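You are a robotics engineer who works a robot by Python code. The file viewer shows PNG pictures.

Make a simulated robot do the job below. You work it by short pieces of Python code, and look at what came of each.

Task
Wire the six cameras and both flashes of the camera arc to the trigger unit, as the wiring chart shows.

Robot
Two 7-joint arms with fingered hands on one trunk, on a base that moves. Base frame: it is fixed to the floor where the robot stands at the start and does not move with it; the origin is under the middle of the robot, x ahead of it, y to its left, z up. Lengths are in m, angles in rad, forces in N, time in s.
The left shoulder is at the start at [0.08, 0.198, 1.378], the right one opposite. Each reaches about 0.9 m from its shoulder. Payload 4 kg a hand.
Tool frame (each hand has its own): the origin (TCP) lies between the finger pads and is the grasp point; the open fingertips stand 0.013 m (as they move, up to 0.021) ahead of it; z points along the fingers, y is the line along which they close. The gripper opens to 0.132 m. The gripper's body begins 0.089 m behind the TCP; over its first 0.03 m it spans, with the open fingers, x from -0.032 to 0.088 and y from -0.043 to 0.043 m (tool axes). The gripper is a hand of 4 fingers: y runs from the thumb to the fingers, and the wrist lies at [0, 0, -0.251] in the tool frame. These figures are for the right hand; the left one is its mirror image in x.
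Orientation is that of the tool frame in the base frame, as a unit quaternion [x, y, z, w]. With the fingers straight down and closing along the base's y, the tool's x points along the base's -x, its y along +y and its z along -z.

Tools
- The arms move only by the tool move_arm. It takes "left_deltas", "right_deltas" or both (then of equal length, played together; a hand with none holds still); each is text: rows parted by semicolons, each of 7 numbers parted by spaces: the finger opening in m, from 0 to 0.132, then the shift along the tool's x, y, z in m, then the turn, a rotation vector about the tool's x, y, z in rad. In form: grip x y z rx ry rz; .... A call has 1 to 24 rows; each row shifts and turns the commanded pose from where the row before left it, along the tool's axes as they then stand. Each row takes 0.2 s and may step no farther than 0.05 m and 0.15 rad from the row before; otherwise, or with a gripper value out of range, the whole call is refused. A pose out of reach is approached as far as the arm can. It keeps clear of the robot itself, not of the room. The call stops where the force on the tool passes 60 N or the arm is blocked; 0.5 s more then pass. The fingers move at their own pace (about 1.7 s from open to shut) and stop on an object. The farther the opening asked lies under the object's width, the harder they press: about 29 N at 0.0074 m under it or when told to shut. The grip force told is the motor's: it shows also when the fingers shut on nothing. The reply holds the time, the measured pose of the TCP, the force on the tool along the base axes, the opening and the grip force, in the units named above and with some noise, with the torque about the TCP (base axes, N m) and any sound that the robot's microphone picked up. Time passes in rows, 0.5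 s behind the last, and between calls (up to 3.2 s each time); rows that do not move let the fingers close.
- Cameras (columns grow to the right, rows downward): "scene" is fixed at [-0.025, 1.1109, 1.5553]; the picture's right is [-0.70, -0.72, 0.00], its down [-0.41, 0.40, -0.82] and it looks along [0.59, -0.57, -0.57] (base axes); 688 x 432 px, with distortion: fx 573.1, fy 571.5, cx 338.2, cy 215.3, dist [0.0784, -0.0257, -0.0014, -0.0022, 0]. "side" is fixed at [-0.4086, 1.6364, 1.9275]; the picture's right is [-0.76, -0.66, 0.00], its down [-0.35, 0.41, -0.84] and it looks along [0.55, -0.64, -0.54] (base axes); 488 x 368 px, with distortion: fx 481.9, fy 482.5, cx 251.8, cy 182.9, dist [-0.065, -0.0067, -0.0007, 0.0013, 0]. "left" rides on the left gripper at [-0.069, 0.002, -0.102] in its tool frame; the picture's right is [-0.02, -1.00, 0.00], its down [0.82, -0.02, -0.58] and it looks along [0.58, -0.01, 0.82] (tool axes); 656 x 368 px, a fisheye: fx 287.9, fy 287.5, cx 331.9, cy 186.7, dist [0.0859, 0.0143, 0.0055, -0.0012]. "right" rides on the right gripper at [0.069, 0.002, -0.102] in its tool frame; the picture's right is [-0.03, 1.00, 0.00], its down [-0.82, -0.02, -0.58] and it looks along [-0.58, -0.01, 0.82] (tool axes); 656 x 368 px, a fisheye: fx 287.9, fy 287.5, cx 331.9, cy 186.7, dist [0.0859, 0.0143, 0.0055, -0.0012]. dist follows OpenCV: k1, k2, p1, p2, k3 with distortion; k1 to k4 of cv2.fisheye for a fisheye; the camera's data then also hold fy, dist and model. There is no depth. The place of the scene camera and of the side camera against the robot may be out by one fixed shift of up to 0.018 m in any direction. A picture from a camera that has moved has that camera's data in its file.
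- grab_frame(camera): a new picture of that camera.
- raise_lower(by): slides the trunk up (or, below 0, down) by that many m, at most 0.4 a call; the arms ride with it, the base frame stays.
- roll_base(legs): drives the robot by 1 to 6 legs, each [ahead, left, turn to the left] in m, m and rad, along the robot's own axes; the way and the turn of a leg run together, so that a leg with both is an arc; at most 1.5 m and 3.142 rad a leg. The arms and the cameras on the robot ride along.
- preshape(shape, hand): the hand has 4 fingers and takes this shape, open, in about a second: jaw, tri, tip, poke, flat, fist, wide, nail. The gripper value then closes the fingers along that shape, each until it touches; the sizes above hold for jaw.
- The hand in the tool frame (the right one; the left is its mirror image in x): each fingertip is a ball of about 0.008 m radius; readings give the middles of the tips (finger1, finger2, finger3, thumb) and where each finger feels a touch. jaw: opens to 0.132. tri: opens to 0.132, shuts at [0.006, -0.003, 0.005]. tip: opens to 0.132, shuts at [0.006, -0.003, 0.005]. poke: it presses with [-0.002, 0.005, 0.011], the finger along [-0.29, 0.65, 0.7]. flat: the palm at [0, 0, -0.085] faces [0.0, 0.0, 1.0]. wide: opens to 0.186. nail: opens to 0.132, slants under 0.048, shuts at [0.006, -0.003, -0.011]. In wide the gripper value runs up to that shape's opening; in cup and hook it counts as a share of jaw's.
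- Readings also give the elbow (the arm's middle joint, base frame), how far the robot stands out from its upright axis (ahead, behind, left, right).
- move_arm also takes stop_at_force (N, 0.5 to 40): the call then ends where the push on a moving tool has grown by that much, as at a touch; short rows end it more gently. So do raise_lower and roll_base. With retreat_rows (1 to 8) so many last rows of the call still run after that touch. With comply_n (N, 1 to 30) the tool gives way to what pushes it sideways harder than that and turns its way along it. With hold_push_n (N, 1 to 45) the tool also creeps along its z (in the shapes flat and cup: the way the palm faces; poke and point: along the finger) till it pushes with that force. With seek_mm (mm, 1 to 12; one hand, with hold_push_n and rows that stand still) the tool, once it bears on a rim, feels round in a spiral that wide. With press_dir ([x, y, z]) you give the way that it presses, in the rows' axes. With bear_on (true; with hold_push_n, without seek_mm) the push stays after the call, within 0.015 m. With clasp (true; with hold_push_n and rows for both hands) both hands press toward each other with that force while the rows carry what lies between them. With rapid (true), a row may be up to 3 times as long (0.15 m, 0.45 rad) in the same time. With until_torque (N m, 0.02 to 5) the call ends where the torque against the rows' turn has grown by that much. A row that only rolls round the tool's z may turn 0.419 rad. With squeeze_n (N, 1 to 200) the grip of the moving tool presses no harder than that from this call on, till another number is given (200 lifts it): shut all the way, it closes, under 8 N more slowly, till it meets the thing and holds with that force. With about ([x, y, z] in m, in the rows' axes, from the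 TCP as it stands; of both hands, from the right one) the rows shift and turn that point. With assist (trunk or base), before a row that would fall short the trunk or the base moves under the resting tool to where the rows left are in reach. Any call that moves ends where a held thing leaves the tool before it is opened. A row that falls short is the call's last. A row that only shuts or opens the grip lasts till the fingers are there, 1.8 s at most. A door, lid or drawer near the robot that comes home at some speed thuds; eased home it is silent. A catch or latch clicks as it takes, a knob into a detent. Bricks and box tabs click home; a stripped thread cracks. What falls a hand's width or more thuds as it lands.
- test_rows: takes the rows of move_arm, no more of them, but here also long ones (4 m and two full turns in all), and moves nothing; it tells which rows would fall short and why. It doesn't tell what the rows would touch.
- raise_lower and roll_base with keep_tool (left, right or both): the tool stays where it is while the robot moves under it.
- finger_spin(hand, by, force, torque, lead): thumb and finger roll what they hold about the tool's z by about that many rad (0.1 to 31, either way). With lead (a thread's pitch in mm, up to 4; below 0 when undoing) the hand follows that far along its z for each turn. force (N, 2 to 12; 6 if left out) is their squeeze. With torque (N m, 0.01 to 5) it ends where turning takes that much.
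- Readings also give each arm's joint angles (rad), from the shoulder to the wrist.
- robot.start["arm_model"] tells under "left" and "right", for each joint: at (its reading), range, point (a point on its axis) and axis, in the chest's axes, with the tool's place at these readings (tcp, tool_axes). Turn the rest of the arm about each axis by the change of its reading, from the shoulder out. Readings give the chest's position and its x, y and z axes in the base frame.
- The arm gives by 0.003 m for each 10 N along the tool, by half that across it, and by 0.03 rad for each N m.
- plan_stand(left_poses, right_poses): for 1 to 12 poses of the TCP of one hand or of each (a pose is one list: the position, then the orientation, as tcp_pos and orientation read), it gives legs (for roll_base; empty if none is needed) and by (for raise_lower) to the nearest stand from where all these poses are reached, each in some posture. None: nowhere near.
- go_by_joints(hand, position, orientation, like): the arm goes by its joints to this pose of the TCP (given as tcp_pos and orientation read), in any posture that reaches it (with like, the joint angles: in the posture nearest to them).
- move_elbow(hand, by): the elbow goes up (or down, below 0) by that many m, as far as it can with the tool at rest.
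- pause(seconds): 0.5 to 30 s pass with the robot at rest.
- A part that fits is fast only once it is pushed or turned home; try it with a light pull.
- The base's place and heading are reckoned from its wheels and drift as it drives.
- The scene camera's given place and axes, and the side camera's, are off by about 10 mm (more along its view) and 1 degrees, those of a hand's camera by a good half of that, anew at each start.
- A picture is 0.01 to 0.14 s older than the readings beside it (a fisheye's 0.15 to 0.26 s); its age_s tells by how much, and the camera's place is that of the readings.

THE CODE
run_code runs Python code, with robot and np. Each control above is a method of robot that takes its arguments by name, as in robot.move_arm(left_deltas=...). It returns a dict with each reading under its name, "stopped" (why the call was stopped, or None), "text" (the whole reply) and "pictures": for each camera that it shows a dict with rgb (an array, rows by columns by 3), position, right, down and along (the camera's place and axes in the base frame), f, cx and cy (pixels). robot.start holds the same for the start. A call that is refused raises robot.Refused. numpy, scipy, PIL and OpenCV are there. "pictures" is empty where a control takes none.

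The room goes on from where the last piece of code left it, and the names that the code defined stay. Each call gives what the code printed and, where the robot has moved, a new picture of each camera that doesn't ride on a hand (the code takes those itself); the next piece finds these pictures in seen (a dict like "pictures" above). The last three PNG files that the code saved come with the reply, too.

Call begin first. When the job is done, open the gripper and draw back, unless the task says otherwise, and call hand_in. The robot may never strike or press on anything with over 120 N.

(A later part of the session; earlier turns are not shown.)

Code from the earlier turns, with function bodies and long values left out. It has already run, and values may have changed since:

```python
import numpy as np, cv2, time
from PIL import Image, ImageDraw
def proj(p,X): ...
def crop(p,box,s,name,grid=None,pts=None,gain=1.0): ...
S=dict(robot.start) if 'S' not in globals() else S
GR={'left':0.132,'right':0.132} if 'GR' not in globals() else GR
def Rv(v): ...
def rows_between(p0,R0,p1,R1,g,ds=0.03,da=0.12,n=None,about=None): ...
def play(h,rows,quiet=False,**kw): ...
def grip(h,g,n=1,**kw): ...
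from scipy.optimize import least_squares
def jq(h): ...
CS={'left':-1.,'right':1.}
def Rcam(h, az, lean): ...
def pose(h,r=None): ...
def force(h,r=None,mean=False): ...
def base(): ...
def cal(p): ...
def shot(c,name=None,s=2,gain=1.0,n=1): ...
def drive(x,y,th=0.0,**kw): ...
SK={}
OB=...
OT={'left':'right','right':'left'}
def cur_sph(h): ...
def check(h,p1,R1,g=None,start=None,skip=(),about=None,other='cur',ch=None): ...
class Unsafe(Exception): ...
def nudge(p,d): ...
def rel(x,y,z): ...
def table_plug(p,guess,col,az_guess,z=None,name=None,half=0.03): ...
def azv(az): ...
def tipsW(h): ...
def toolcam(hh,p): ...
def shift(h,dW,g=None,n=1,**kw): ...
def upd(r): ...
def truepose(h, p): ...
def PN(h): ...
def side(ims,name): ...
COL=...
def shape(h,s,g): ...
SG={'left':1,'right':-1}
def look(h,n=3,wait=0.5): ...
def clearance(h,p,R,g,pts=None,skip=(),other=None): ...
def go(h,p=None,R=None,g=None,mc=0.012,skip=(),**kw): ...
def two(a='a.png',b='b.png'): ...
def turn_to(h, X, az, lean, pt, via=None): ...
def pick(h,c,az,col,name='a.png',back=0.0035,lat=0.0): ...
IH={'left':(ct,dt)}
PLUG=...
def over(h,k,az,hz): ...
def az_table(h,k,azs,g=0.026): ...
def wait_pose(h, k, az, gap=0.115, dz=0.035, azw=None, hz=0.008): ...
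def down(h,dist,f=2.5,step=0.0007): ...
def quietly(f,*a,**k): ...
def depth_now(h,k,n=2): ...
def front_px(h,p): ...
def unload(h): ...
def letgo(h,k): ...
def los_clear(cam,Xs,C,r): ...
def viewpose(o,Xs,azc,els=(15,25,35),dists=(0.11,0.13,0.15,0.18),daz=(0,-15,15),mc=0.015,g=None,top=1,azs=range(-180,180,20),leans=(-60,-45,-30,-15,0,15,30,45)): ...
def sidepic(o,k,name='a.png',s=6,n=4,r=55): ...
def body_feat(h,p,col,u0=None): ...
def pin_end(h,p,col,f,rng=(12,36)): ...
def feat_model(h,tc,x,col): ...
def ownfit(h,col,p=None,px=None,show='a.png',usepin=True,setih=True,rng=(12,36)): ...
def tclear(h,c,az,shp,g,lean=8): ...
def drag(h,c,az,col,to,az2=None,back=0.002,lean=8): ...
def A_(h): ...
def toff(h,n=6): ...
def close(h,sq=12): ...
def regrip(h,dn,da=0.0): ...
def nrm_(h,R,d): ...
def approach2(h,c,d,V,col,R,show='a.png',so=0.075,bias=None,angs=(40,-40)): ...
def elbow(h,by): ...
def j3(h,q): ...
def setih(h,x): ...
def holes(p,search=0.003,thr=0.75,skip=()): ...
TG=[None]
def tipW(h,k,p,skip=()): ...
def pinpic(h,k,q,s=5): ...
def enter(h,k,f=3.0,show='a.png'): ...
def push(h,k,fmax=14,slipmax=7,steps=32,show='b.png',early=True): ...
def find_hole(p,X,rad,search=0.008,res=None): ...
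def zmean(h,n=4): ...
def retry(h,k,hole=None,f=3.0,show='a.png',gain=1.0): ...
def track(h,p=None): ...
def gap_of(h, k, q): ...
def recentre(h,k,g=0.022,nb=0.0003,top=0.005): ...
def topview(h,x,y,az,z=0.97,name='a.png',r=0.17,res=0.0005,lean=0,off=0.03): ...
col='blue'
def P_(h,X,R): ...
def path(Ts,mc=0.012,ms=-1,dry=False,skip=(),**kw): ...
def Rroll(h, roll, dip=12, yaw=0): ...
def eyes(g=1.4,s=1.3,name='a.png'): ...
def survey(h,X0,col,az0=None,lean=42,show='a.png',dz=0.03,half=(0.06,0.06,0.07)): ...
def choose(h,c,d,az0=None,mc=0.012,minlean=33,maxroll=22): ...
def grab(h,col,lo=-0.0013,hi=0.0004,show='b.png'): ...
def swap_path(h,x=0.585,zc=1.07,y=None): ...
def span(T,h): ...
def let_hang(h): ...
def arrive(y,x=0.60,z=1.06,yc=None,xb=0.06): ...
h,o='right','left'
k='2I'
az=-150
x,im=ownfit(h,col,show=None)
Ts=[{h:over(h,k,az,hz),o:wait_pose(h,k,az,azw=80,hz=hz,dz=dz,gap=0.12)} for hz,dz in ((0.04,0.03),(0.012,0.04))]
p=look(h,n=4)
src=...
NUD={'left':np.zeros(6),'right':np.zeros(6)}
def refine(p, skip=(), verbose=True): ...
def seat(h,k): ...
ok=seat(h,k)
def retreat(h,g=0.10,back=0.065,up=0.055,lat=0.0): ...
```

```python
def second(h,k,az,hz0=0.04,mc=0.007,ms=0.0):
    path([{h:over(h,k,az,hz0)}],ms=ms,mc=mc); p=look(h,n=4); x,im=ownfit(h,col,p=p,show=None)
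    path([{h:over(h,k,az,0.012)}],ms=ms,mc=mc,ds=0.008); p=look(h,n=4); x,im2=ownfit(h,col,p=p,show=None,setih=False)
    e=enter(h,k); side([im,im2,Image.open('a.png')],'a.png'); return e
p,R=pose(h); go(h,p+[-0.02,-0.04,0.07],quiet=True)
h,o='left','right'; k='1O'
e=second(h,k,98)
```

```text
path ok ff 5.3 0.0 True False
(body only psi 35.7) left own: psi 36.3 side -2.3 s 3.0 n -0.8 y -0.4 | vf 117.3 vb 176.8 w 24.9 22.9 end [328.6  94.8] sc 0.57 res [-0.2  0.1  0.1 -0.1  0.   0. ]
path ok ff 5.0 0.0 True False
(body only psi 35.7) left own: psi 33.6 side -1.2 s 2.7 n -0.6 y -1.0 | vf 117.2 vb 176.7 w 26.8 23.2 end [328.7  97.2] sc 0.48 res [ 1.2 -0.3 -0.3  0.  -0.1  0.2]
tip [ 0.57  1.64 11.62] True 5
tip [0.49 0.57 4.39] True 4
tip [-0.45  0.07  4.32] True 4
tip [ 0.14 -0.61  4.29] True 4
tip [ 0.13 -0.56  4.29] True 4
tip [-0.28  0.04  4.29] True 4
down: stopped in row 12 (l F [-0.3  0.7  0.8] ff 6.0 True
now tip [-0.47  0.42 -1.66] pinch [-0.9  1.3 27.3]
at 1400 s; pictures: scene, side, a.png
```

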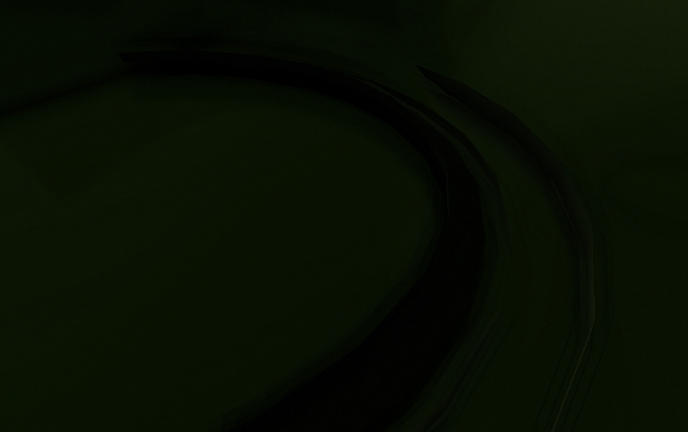

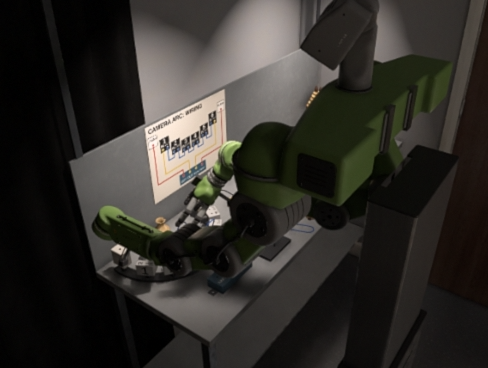

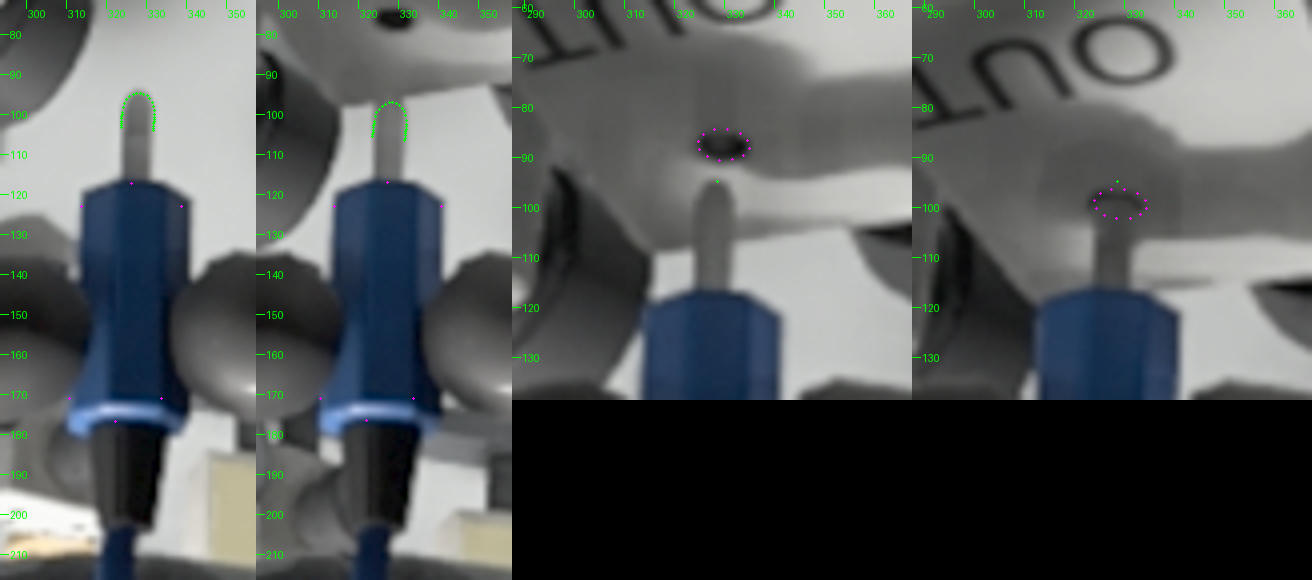

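```python
ok=seat(h,k); print(ok)
if ok:
    print(letgo(h,k)); grip(h,0.045); eyes()
```

```text
touch [-1.7 -0.5  2.2]
push 2.5/0.6/-1.6 4.1/0.8/-2.0 3.6/1.3/-0.6 5.7/1.5/-0.9 6.6/2.0/-0.6 | force snap False F [0.1 0.8 6.6] ff 12.2 [[-0.0183, 0.0045, -0.0078], None, None, [-0.018, -0.0062, -0.0085]]
gap 10.9
not deep enough
False
at 1411 s; pictures: scene, side, b.png
```

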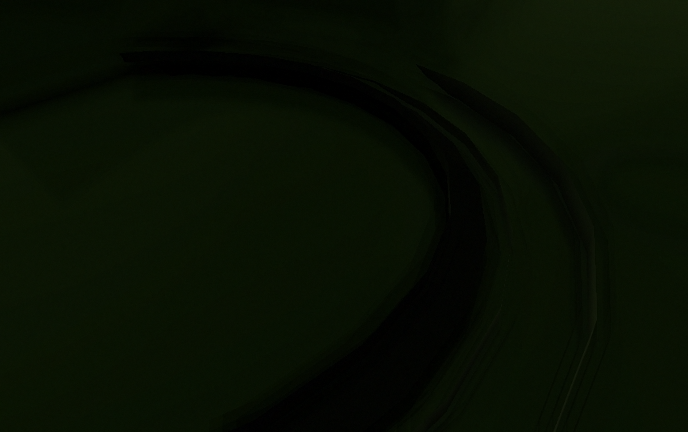

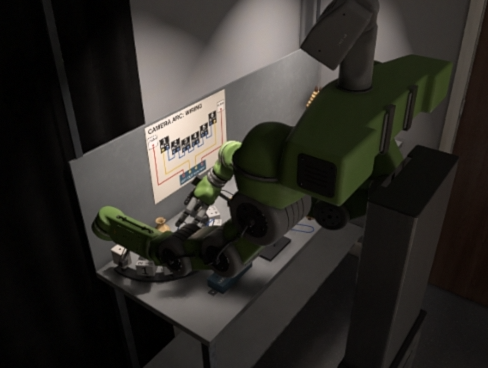

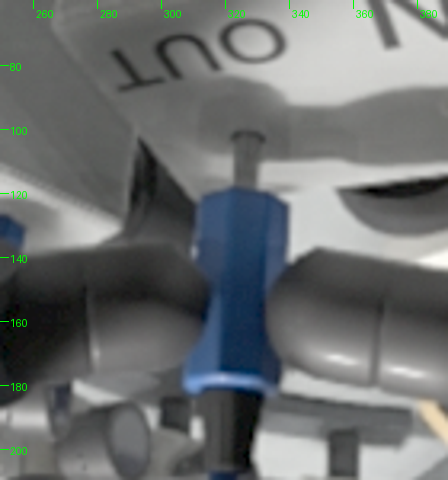

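```python
def tilt_now(h,k,n=5):
    p=look(h,n=n); q,H=refine(p,verbose=False,skip=(k,)); p0,R0=truepose(h,q); t=toff(h,3); TN[h]=t[0]*1600
    x,im=ownfit(h,COL[0],p=p,show=None,usepin=False,setih=False); c,d,U=feat_model(h,toolcam(h,p),x,COL[0]); cW=p0+R0@c; v=SK[k]-cW; v/=np.linalg.norm(v); n_=nrm_(h,R0,np.array([0,0,-1.])); yv=np.cross([0,0,1.],n_)
    print('touch n %.1f | pin toward camera / lateral, deg: by body %.1f %.1f, by place %.1f %.1f'%(t[0]*1000,np.degrees((R0@d)@n_),np.degrees((R0@d)@yv),np.degrees(v@n_),np.degrees(v@yv)),'F',force(h,mean=True).round(1),list(H))
    return x,im,(p0,R0,R0@d,v)
x,im,tt=tilt_now(h,k); im.save('a.png')
```

```text
(body only psi 42.6) left own: psi 42.6 side -1.1 s 3.3 n -2.4 y -0.5 | vf 117.3 vb 178.5 w 27.1 25.2 end [327.6  95.5] sc 0.27 res [ 0.  -0.  -0.  -0.  -0.   0.2]
touch n -1.5 | pin toward camera / lateral, deg: by body 6.0 1.4, by place 0.9 2.6 F [0.4 0.5 1.8] ['FL', 'TO']
at 1413 s; pictures: scene, side, a.png
```

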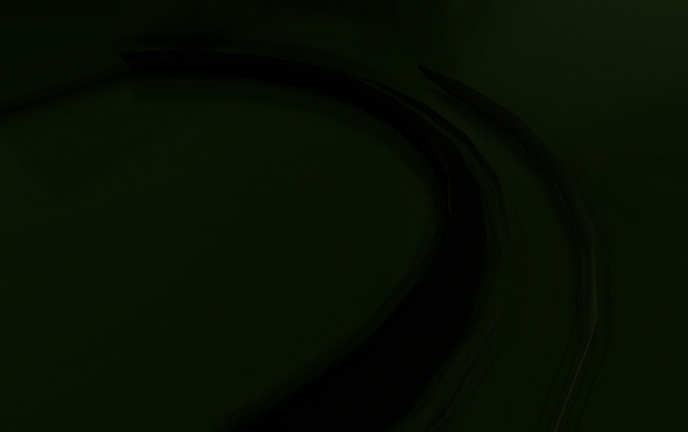

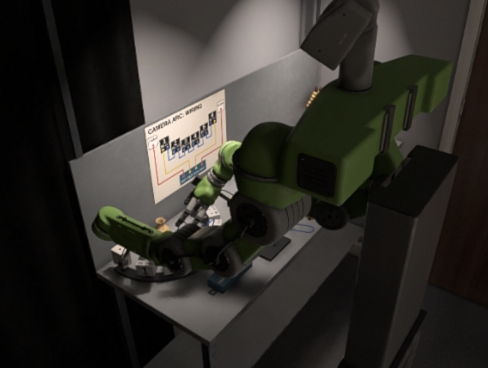

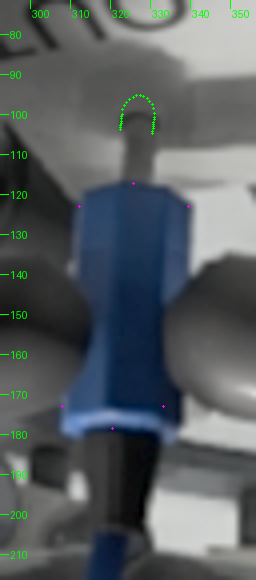

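```python
def right_it(h,k,tt,w=0.5):
    p0,R0,d1,d2=tt; d=d1*w+d2*(1-w); d/=np.linalg.norm(d); wv=np.cross(d,[0,0,-1.]); Q=Rv(wv/np.linalg.norm(wv)*np.arcsin(np.linalg.norm(wv)))
    p1=SK[k]+Q@(p0-SK[k]); R1=Q@R0; c=check(h,p1,R1); print('swing %.1f'%np.degrees(np.linalg.norm(wv)),c[:3])
    if c[0]<0.004 or c[2]>0.002: raise Unsafe('no room')
    play(h,rows_between(p0,R0,p1,R1,GR[h],n=4,about=R0.T@(SK[k]-p0)),stop_at_force=4); IH[h]=(IH[h][0],R0.T@d)
right_it(h,k,tt)
snap,why,F=push(h,k,fmax=8,slipmax=4,early=False); e,q,H,pn=tipW(h,k,shot(h,n=3),skip=(k,)); print(gap_of(h,k,q)[0])
```

```text
swing 4.0 (np.float64(0.007192354599633544), 'r2I', np.float64(8.567248674145467e-06))
push 2.2/0.6/-3.0 3.5/0.7/-3.5 3.9/0.7/-3.2 2.6/0.7/-4.8 4.2/0.9/-5.0 5.5/1.5/-6.1 6.7/1.6/-6.4 7.2/2.3/-7.0 8.7/2.3/-7.4 | force snap False F [-0.4  1.   8.7] ff 12.3 [[-0.018, 0.0044, -0.0058], None, None, [-0.0185, -0.0069, -0.0073]]
0.004746600252232008
at 1422 s; pictures: scene, side, b.png
```

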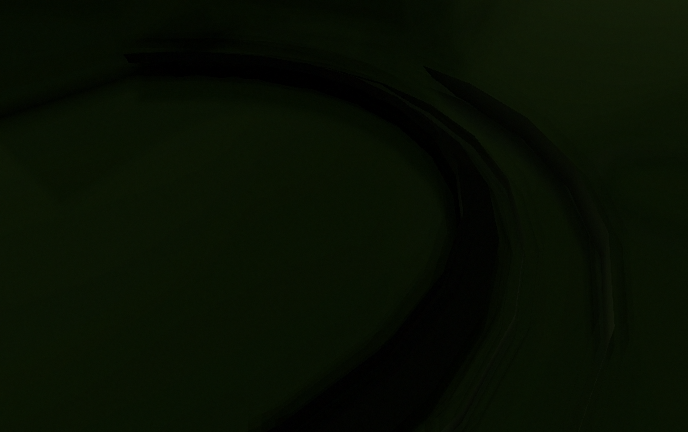

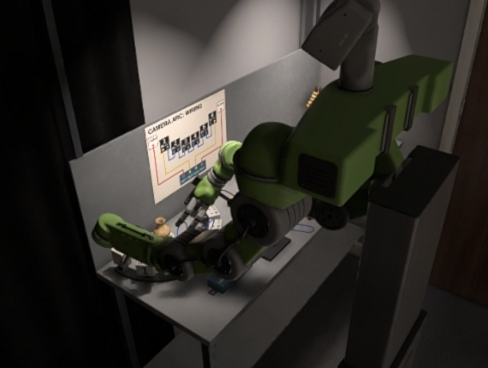

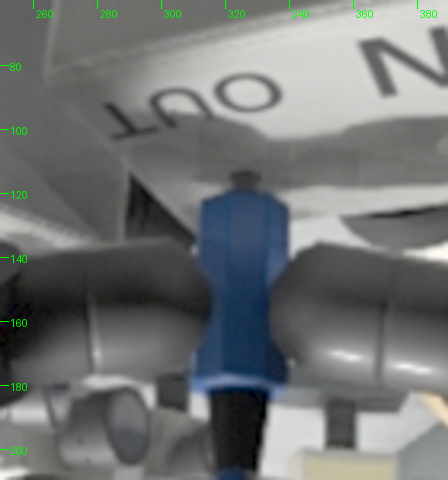

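```python
def finish(h,k):
    t,im=recentre(h,k); snap,why,F=push(h,k,early=False,fmax=16,slipmax=9); side([im,Image.open('b.png')],'b.png'); return snap
ok=finish(h,k)
if ok:
    print(letgo(h,k)); grip(h,0.045); eyes()
```

```text
gap 4.7 to do n -3.5 lat -1.7 z 3.4 ['FL', 'TO']
gap 4.7 to do n 0.3 lat 0.3 z 1.0 ['FL', 'TO']
held True ff 12.1 touch n,x,z mm [ 0.5  0.5 -0.2]
['heard: snap']
push -0.1/-0.1/-9.4 2.0/1.0/-9.4 4.1/1.6/-10.0 6.2/2.1/-10.3 5.6/2.2/-10.3 7.2/2.5/-9.9 8.8/2.7/-10.2 9.9/3.3/-10.3 10.9/3.5/-10.5 7.9/3.5/-14.3* 8.0/3.8/-15.9 9.1/4.1/-15.9 11.0/4.6/-15.8 12.4/5.2/-15.4 | force snap True F [-1.1 -1.6 12.4] ff 11.9 [[-0.0193, 0.0058, -0.0124], None, None, [-0.0202, -0.0054, -0.0107]]
None
at 1458 s; pictures: scene, side, b.png, a.png
```

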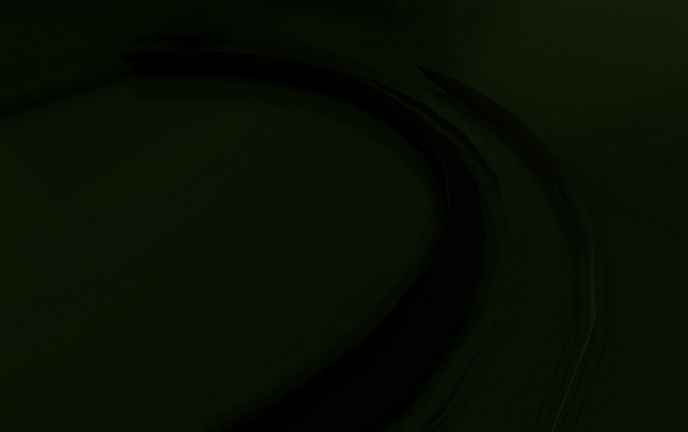

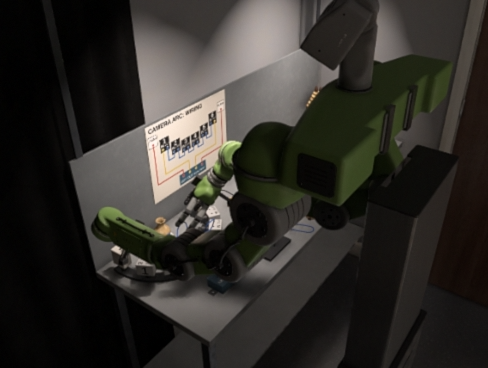

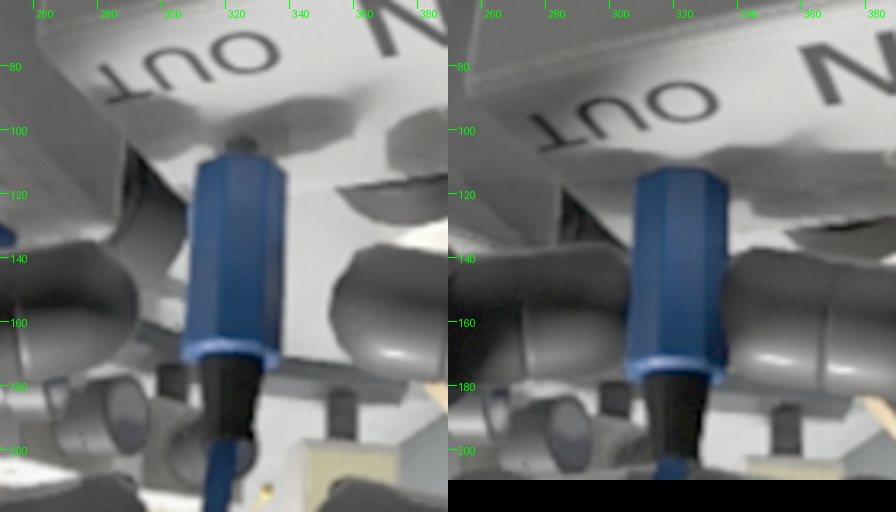

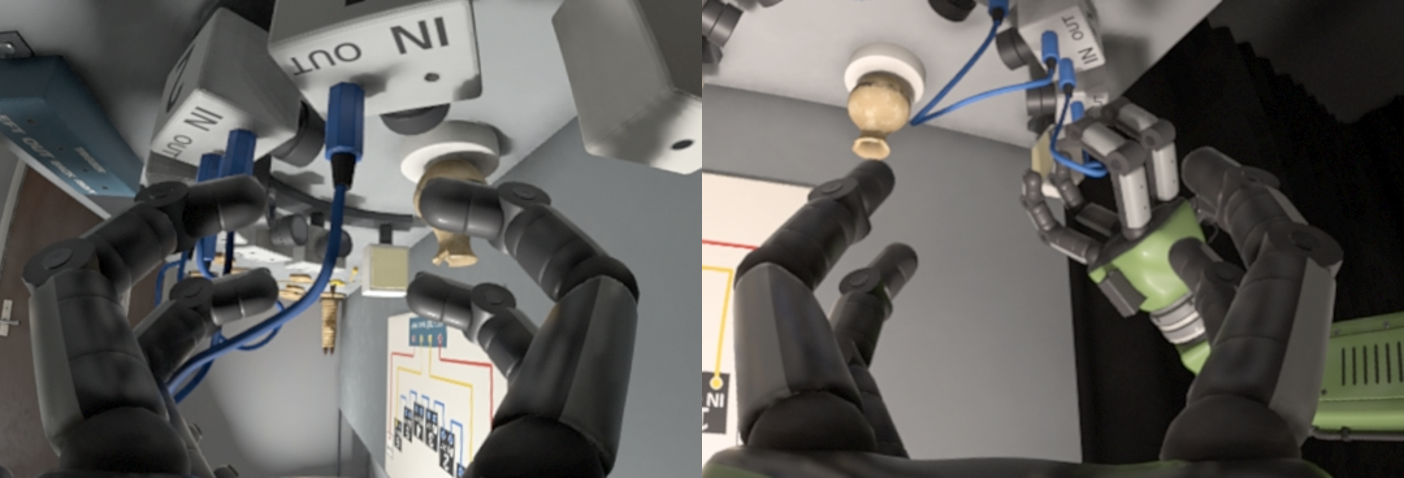

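```python
R=pose(h)[1]; shift(h,R[:,1]*0.014+[0,0,0.008],n=4,stop_at_force=2.5)
print(clearance(h,*pose(h),0.10,None,skip=[q for q in OB if q[0]=='r' and q[1:] in PLUG]))
grip(h,0.10); shift(h,R[:,1]*0.012,n=4,stop_at_force=2.5); eyes()
```

```text
(np.float64(0.02242273687209153), 'p2I')
   >> stopped in row 4 (left hand): the force on the tool changed by as much as was asked; the commanded pose now lies on the row's line, as far along as the tool got
STOPPED stopped in row 4 (left hand): the force on the tool changed by as much as was asked; the commanded pose now lies on the row's line, as far along as the tool got
at 1463 s; pictures: scene, side, a.png
```

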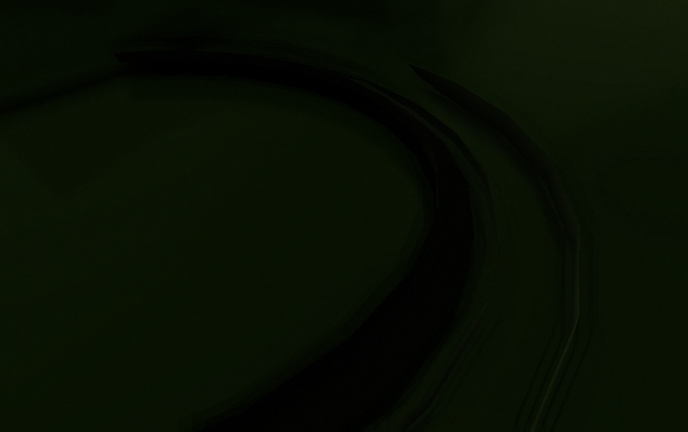

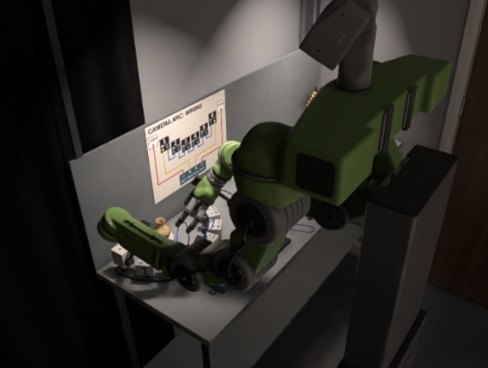

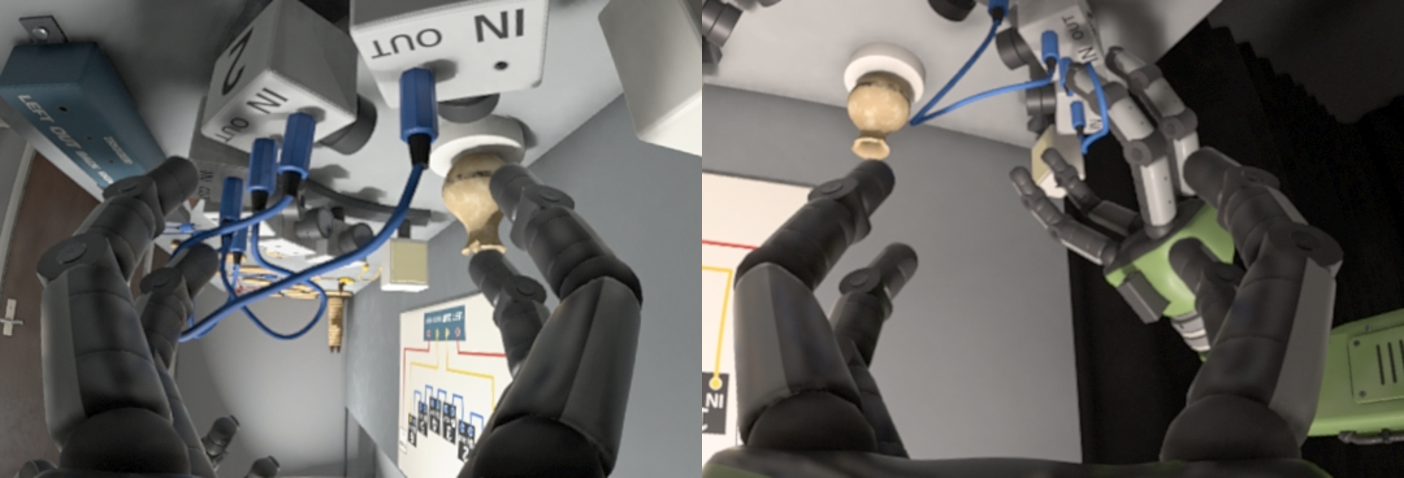

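```python
print(force(h)); R=pose(h)[1]
shift(h,-R[:,1]*0.02+[0,0,0.004],n=5); print(force(h),clearance(h,*pose(h),0.125,None,skip=[q for q in OB if q[0]=='r' and q[1:] in PLUG]))
grip(h,0.125); r=shift(h,-R[:,2]*0.035,n=10,stop_at_force=1.5); print(force(h)); eyes()
```

```text
[ 4.8845  2.7462 -1.    ]
[-0.8918 -0.919   0.1   ] (np.float64(0.019505436682209207), 'FL')
   >> stopped in row 5 (left hand): the force on the tool changed by as much as was asked; the commanded pose now lies on the row's line, as far along as the tool got
STOPPED stopped in row 5 (left hand): the force on the tool changed by as much as was asked; the commanded pose now lies on the row's line, as far along as the tool got
[ 3.2522  0.3913 -2.3   ]
at 1467 s; pictures: scene, side, a.png
```

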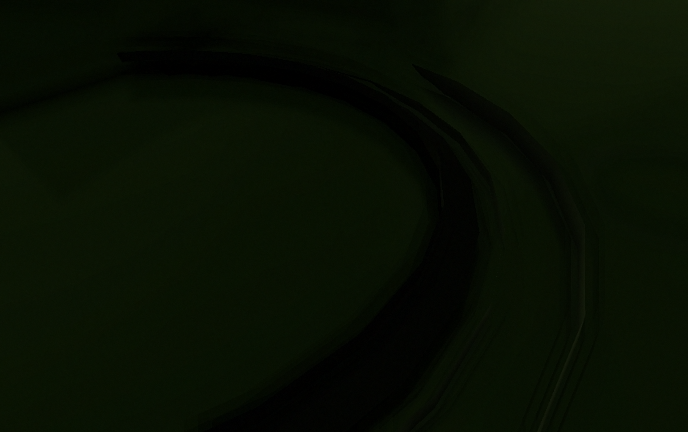

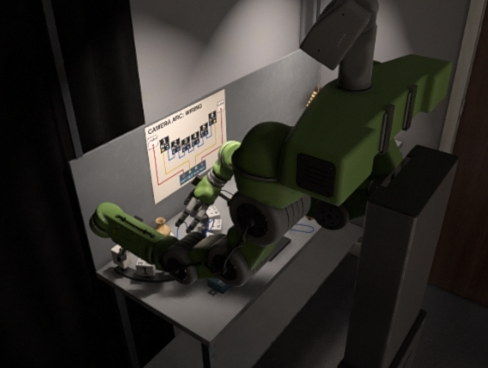

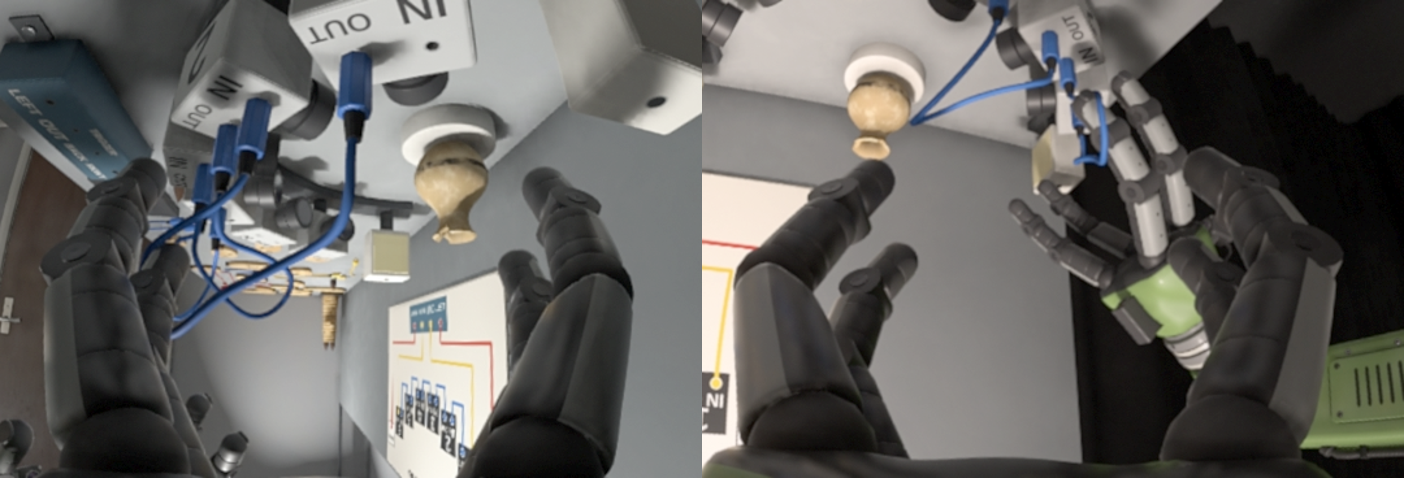

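```python
shift(h,R[:,2]*0.008-R[:,1]*0.010,n=4); print(force(h))
a=look(h,n=4); b=shot(o,n=4)
crop(a,(60,60,380,300),3,'a.png',gain=1.9,grid=20); crop(b,(300,20,460,180),5,'b.png',gain=1.7,grid=20)
print(tipsW(h), SK['1O'],SK['2I'])
```

```text
[ 0.3504 -0.5359  0.    ]
[[0.636  0.8887 0.9393]
 [0.6394 0.8619 0.9621]
 [0.7805 0.8814 0.9624]
 [0.7761 0.9085 0.9389]] [0.7005 0.9105 0.8966] [0.6636 0.8772 0.8966]
at 1469 s; pictures: scene, side, a.png, b.png
```

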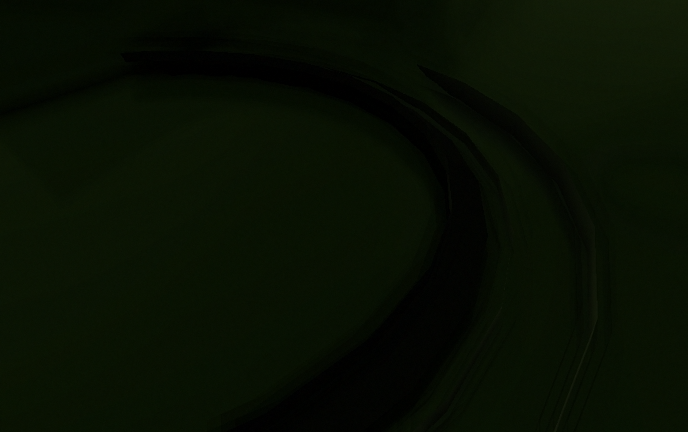

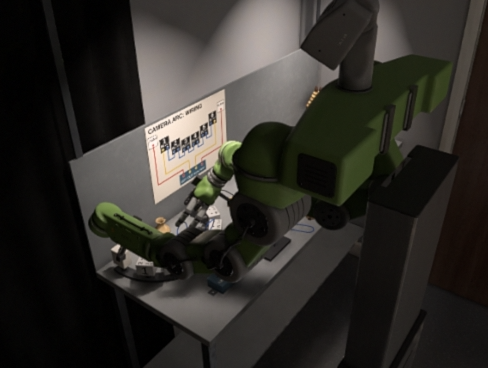

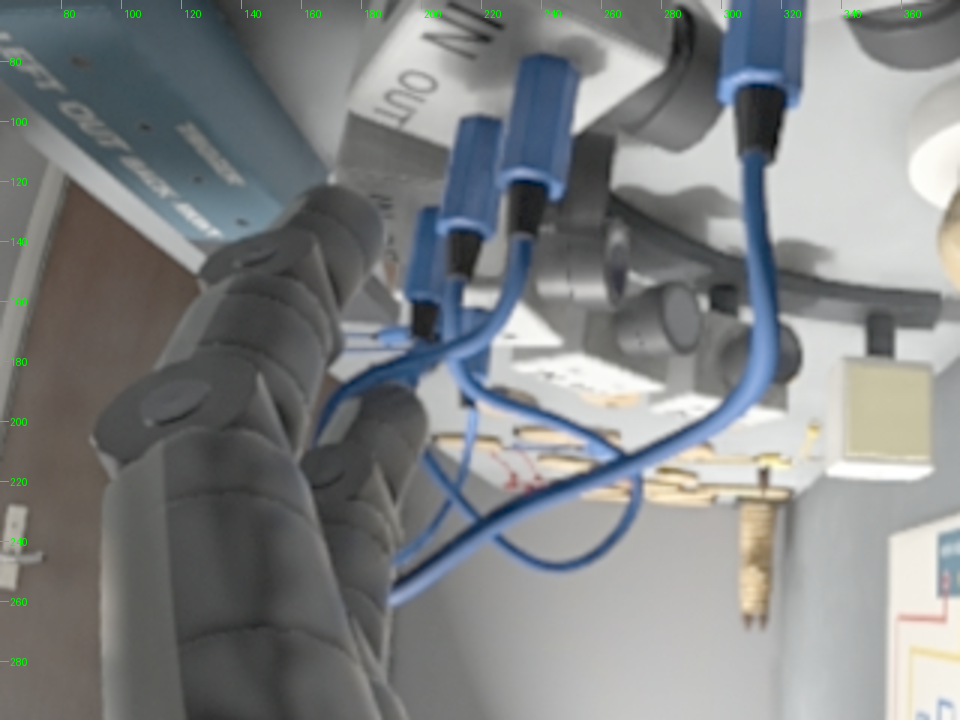

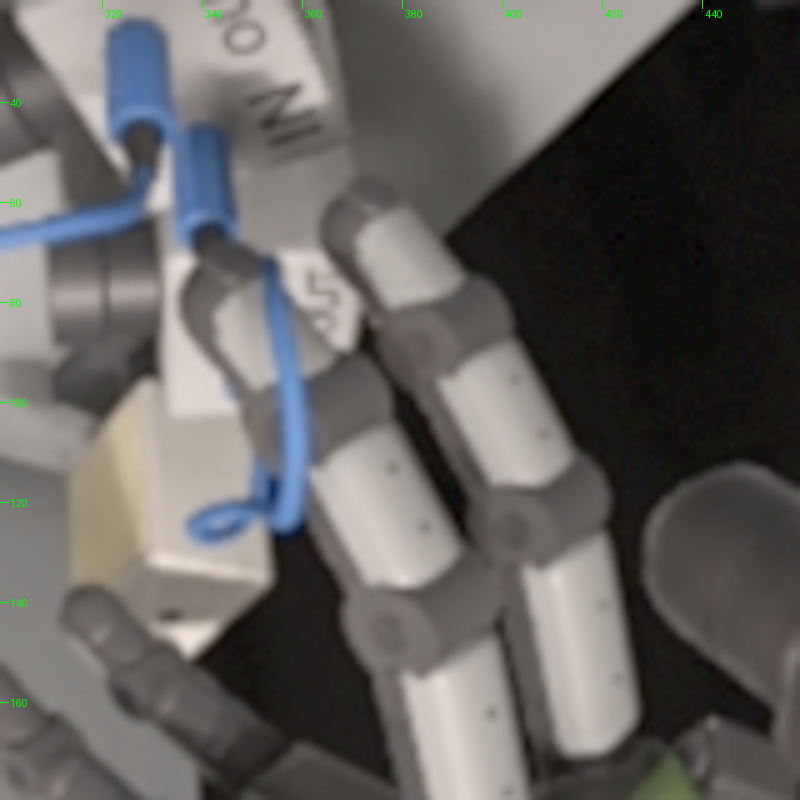

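```python
p,R=pose(h); dv=azv(98)*0.045+[0.004,0,0.003]; print(check(h,p+dv,R)[:3])
r=shift(h,dv,n=15,stop_at_force=1.5); print(force(h))
a=look(h,n=2); b=shot(o,n=2); side([crop(a,(60,0,420,300),2,None,gain=1.7),crop(b,(290,0,490,200),3,None,gain=1.6)],'a.png'); 
```

```text
(np.float64(0.012501157219548526), 'FL', np.float64(1.0984702142087067e-05))
   >> stopped in row 15 (left hand): the force on the tool changed by as much as was asked; the commanded pose now lies on the row's line, as far along as the tool got
STOPPED stopped in row 15 (left hand): the force on the tool changed by as much as was asked; the commanded pose now lies on the row's line, as far along as the tool got
[ 0.0177 -1.9104 -0.7   ]
at 1473 s; pictures: scene, side, a.png
```

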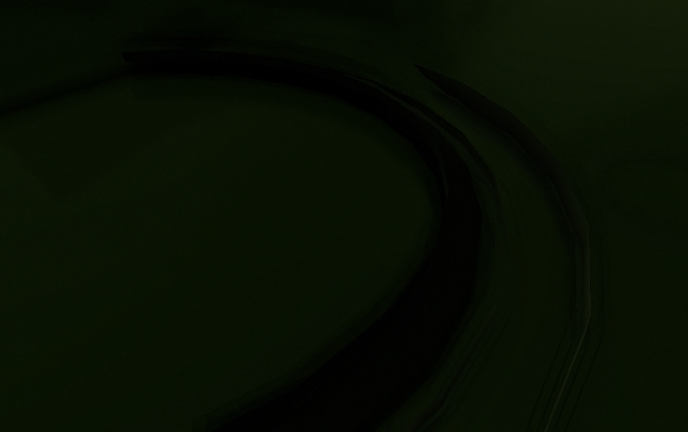

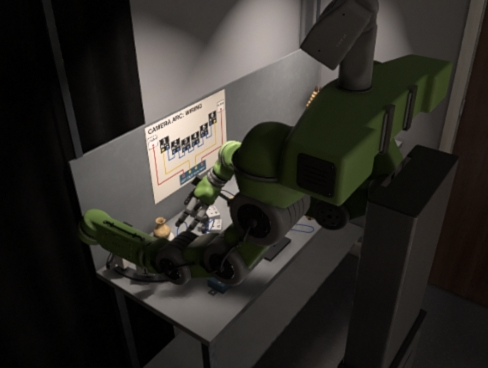

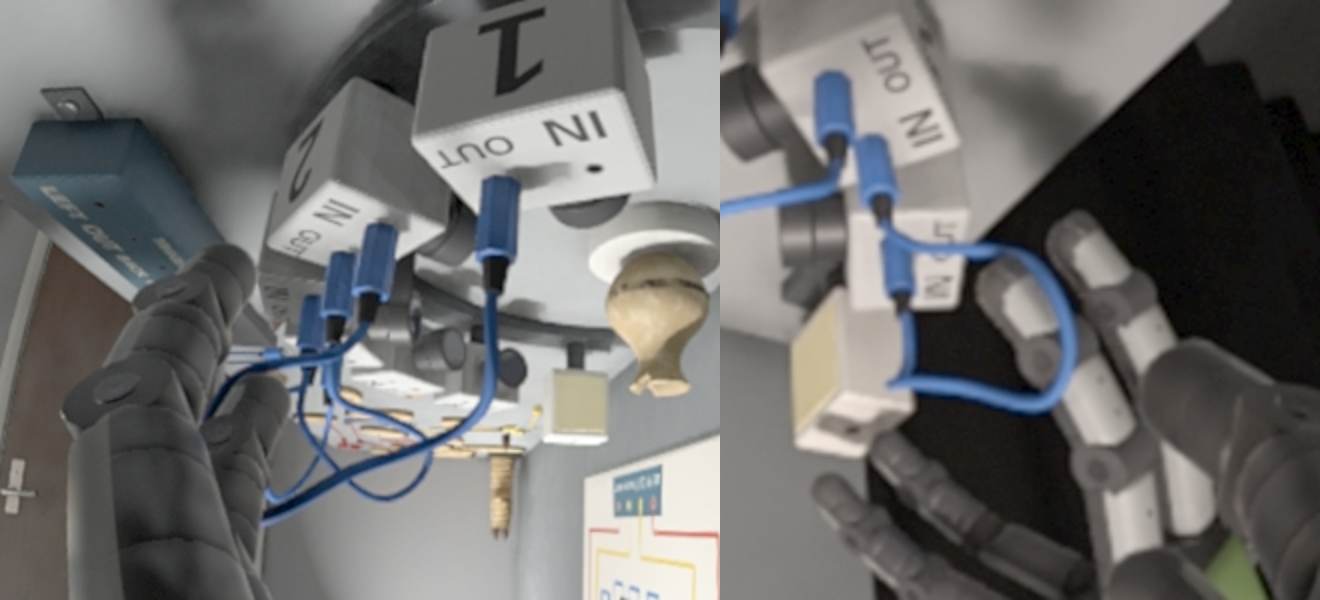

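```python
shift(h,-azv(98)*0.010+[0.003,0,0],n=3); r=shift(h,[0,0,0.014],n=5,stop_at_force=1.5); print(force(h))
b0=shot(o,n=2)
if not r['stopped']: r=shift(h,azv(98)*0.022+[0,0,0.012],n=9,stop_at_force=1.5); print(force(h))
a=look(h,n=2); b=shot(o,n=2); side([crop(a,(60,0,420,300),1.6,None,gain=1.7)]+[crop(q,(310,20,490,200),2.7,None,gain=1.6) for q in (b0,b)],'a.png'); 
```

```text
[-0.0668 -0.6968 -1.2   ]
[0.1568 0.5877 0.4   ]
at 1478 s; pictures: scene, side, a.png
```

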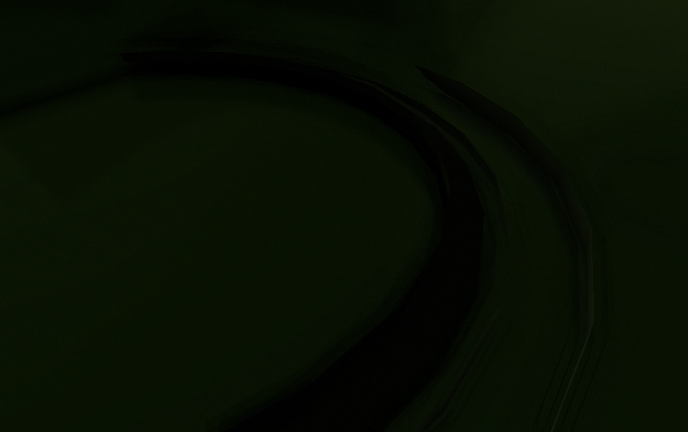

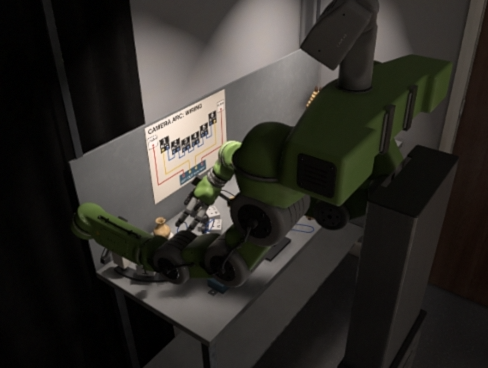

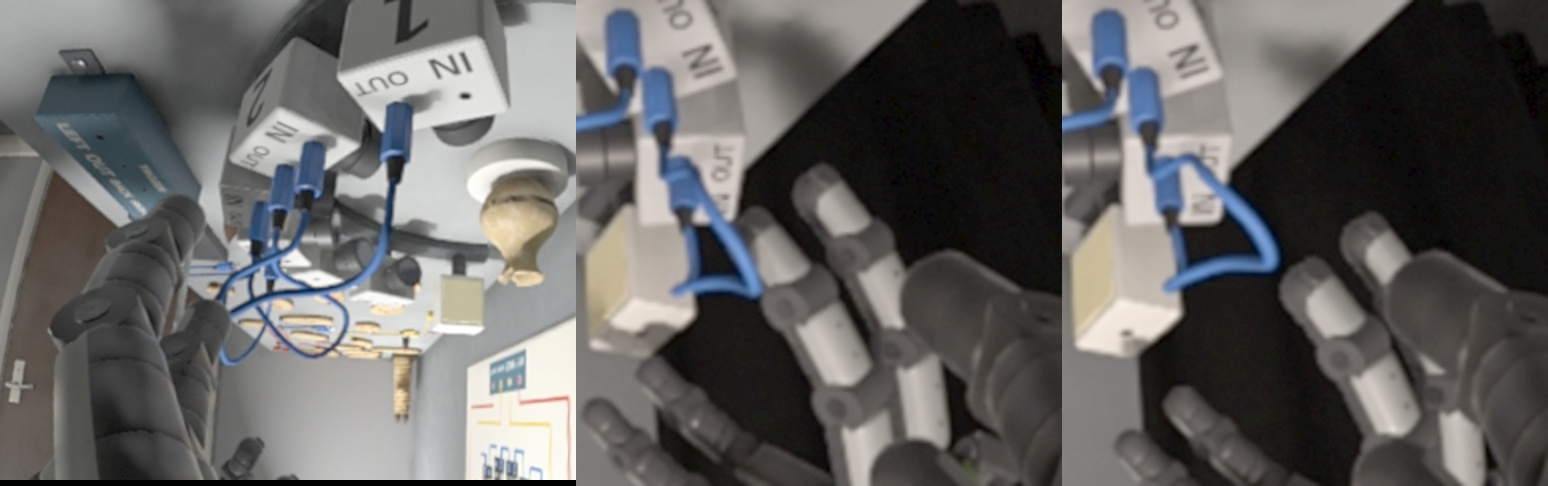

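```python
p,R=pose(h); go(h,p+[-0.02,0.0,0.08],quiet=True)
def travel(xb,yb,azl=110,azr=-120):
    path([{'left':P_('left',rel(0.53,0.17,1.14),Rcam('left',azl,20)),'right':P_('right',rel(0.53,-0.15,1.14),Rcam('right',azr,20))}])
    drive(xb,yb); NUD['left'][:]=0; NUD['right'][:]=0; TG[0]=None
travel(0.06,0.16)
h,o='right','left'; s=SG[h]
turn_to(h,[0.58,0.0,1.08],150,10,PN(h)); turn_to(h,[0.58,0.0,1.03],80,5,PN(h))
a=topview(h,0.60,0.02,30,z=0.97,lean=-5,off=0.02)
c1,az1=table_plug(a,(0.595,0.04),'blue',15); c2,az2=table_plug(a,(0.605,0.0),'blue',15); print(jq(h).round(2))
```

```text
path ok ff 0.1 0.0 False False
base [0.0624 0.1611 0.0054] None
plug [0.5881 0.0376] az 18.1 L 0.0255 W 0.0114
plug [0.5948 0.0019] az 21.3 L 0.0175 W 0.0118
[-0.11 -0.24  1.44  0.46  0.65 -1.92  1.78]
at 1496 s; pictures: scene, side, a.png
```

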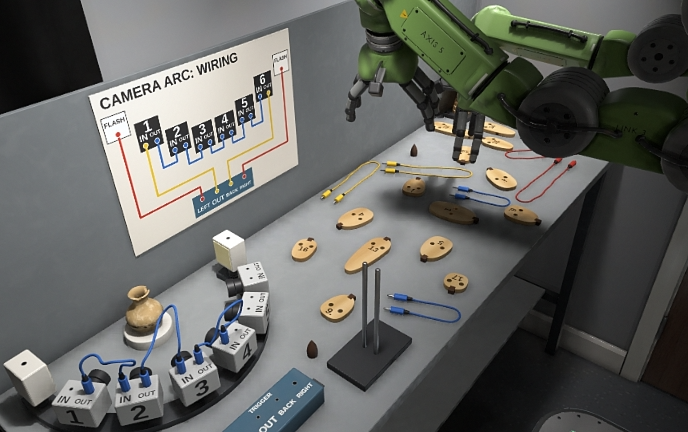

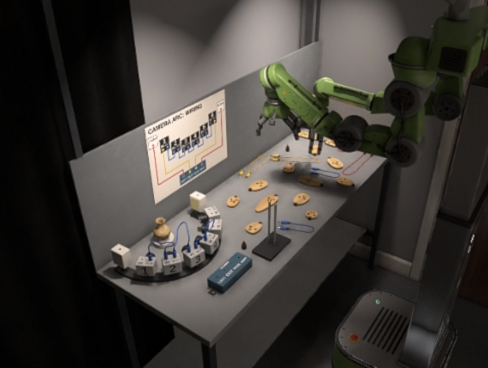

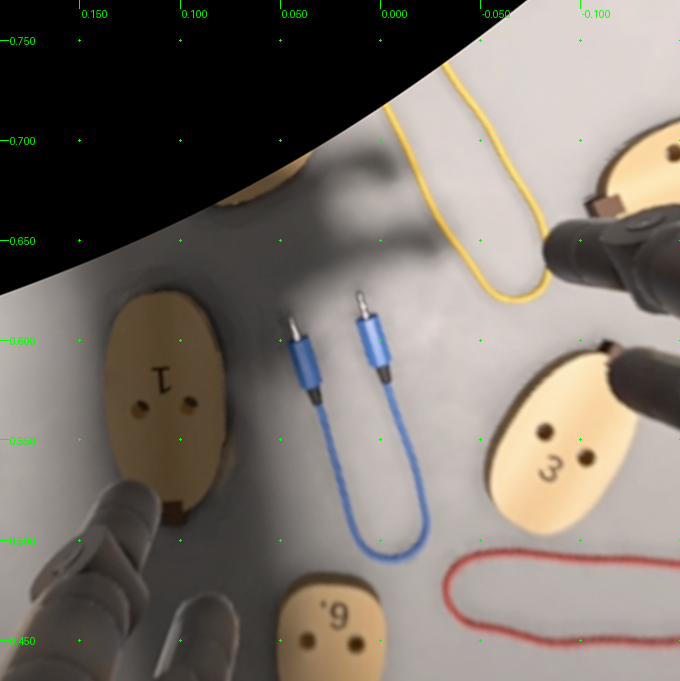

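```python
src=open('lib9.py').read(); src=src[src.index('def table_plug'):src.index('def PA')]
src=src.replace("c=colness(im,col); m=(c>THR[col]).astype(np.uint8)","c=chroma(im,col); c=c-np.median(c); top=np.percentile(c[n-60:n+60,n-60:n+60],93); m=((c>0.42*top)&(colness(im,col)>0.4*THR[col])).astype(np.uint8)")
open('lib37.py','w').write(src); exec(src)
c1,az1=table_plug(a,(0.595,0.04),'blue',15); c2,az2=table_plug(a,(0.605,0.0),'blue',15)
print(tclear(h,c2,az2,'jaw',0.022),tclear(h,(0.612,-0.017),az2,'nail',0.024))
c2,az2=drag(h,c2,az2,col,(0.612,-0.017))
a=look(h,n=2); c1,az1=table_plug(a,c1,col,az1); print((c1-c2)@azv(az2+90))
if abs((c1-c2)@azv(az2+90))>0.053: pick(h,c2,az2,col)
```

```text
plug [0.5881 0.0374] az 16.8 L 0.0255 W 0.0119
plug [0.5991 0.003 ] az 17.4 L 0.0258 W 0.0122
(np.float64(0.158), 'cone2', np.float64(0.0)) (np.float64(0.1327), 'cone2', np.float64(0.0001))
plug [0.6008 0.0033] az 17.9 L 0.0270 W 0.0121
touch at 0.8299 True
held True 3.4
held True
plug [ 0.6088 -0.0152] az 15.5 L 0.0272 W 0.0118
plug [0.5884 0.0387] az 20.7 L 0.0276 W 0.0142
0.05745027331368269
plug [ 0.6099 -0.0153] az 14.1 L 0.0268 W 0.0117
plug [ 0.6108 -0.0169] az 15.2 L 0.0274 W 0.0118
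nails down at 0.8285 None
held True 11.8 [[0.0181, 0.0053, -0.0113], None, None, [0.0178, -0.007, -0.0099]]
at 1529 s; pictures: scene, side, a.png
```

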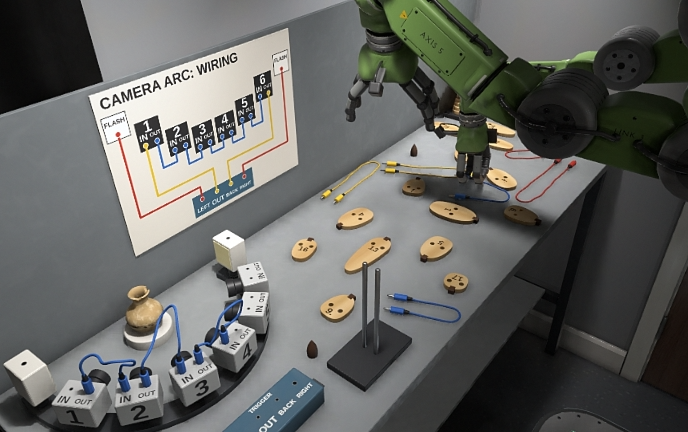

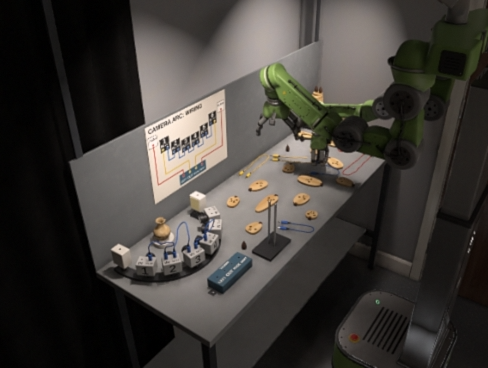

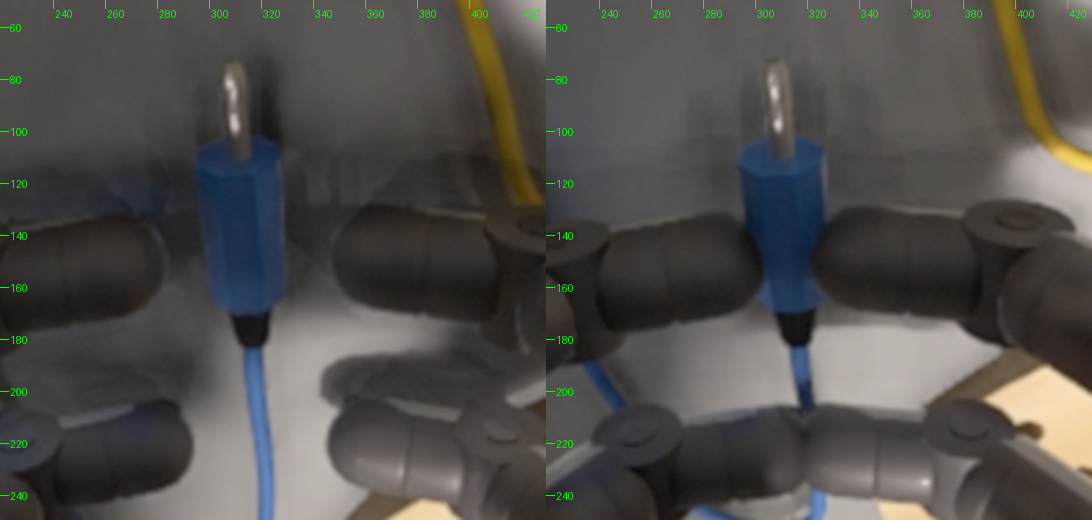

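```python
def hang_up(h,z=1.16,x=0.58):
    X=A_(h); R=pose(h)[1]; yb=base()[1]; s=SG[h]; cs=R[:,0]*CS[h]; a0=np.degrees(np.arctan2(cs[1],cs[0])); a1=-s*90
    a0=(a0+315)%360-315 if h=='left' else (a0+45)%360-45
    n=max(1,int(np.ceil(abs(a1-a0)/60))); Ts=[{h:P_(h,[X[0],X[1],0.905],R)}]
    Ts+=[{h:P_(h,[X[0],X[1],0.905+0.03*i/n],Rcam(h,a0+(a1-a0)*i/n,8-(8+20)*i/n))} for i in range(1,n+1)]
    E=np.array([x,yb+s*0.06,z]); M=X+(E-X)*0.3
    Ts+=[{h:P_(h,[M[0],M[1],1.0],Rroll(h,0))},{h:P_(h,E,Rroll(h,0))}]
    return Ts
def take_twin(o,col,L=0.235):
    h=OT[o]; s=SG[h]; shape(o,'nail',0.03)
    go(o,*P_(o,A_(h)+[0,-s*0.16,-L+0.075],Rcam(o,-s*95,40)),quiet=True)
    c,d,V=survey(o,A_(h)+[0,0,-L],col)
    c,d,n_=approach2(o,c,d,V,col,choose(o,c,d),angs=())
    x=grab(o,col); two()
path(hang_up(h)); print(jq(h).round(2))
take_twin(o,col)
```

```text
path ok ff 0.0 12.0 False True
[ 0.23 -0.19  1.63  0.08  2.14 -2.23  0.69]
found [0.5729 0.1043 0.9277] thick 0.0047 9
[0.5736 0.1029 0.9257] [-0.0005 -0.0148 -0.9999] tilt 1 az -92 [0.17, 0.13, 0.12] 3
grasp da 0 psi 33 lean 34 roll 0 clear 0.051
[0.5741 0.1024 0.9257] [ 0.0009 -0.0168 -0.9999] [0.14, 0.13, 0.12, 0.12, 0.12] [[0.6, -0.1, -0.5], [-0.1, -0.2, 0.4], [0.7, -0.0, 0.3], [-0.1, -0.0, 0.3], [-0.7, 0.3, -0.6]]
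to do: y -0.0018 axial -0.0011 n 0.0002 | psi 33 [0.12]
held True ff 12.1 touch n,x,z mm [-0.3 -0.   0.6]
(body only psi 25.3) left own: psi 26.1 side -2.4 s 5.9 n -0.6 y -0.9 | vf 114.0 vb 166.3 w 25.0 27.1 end [330.3  97.8] sc 0.55 res [-0.6  0.2  0.2 -0.4  0.6 -0.3]
at 1570 s; pictures: scene, side, a.png
```

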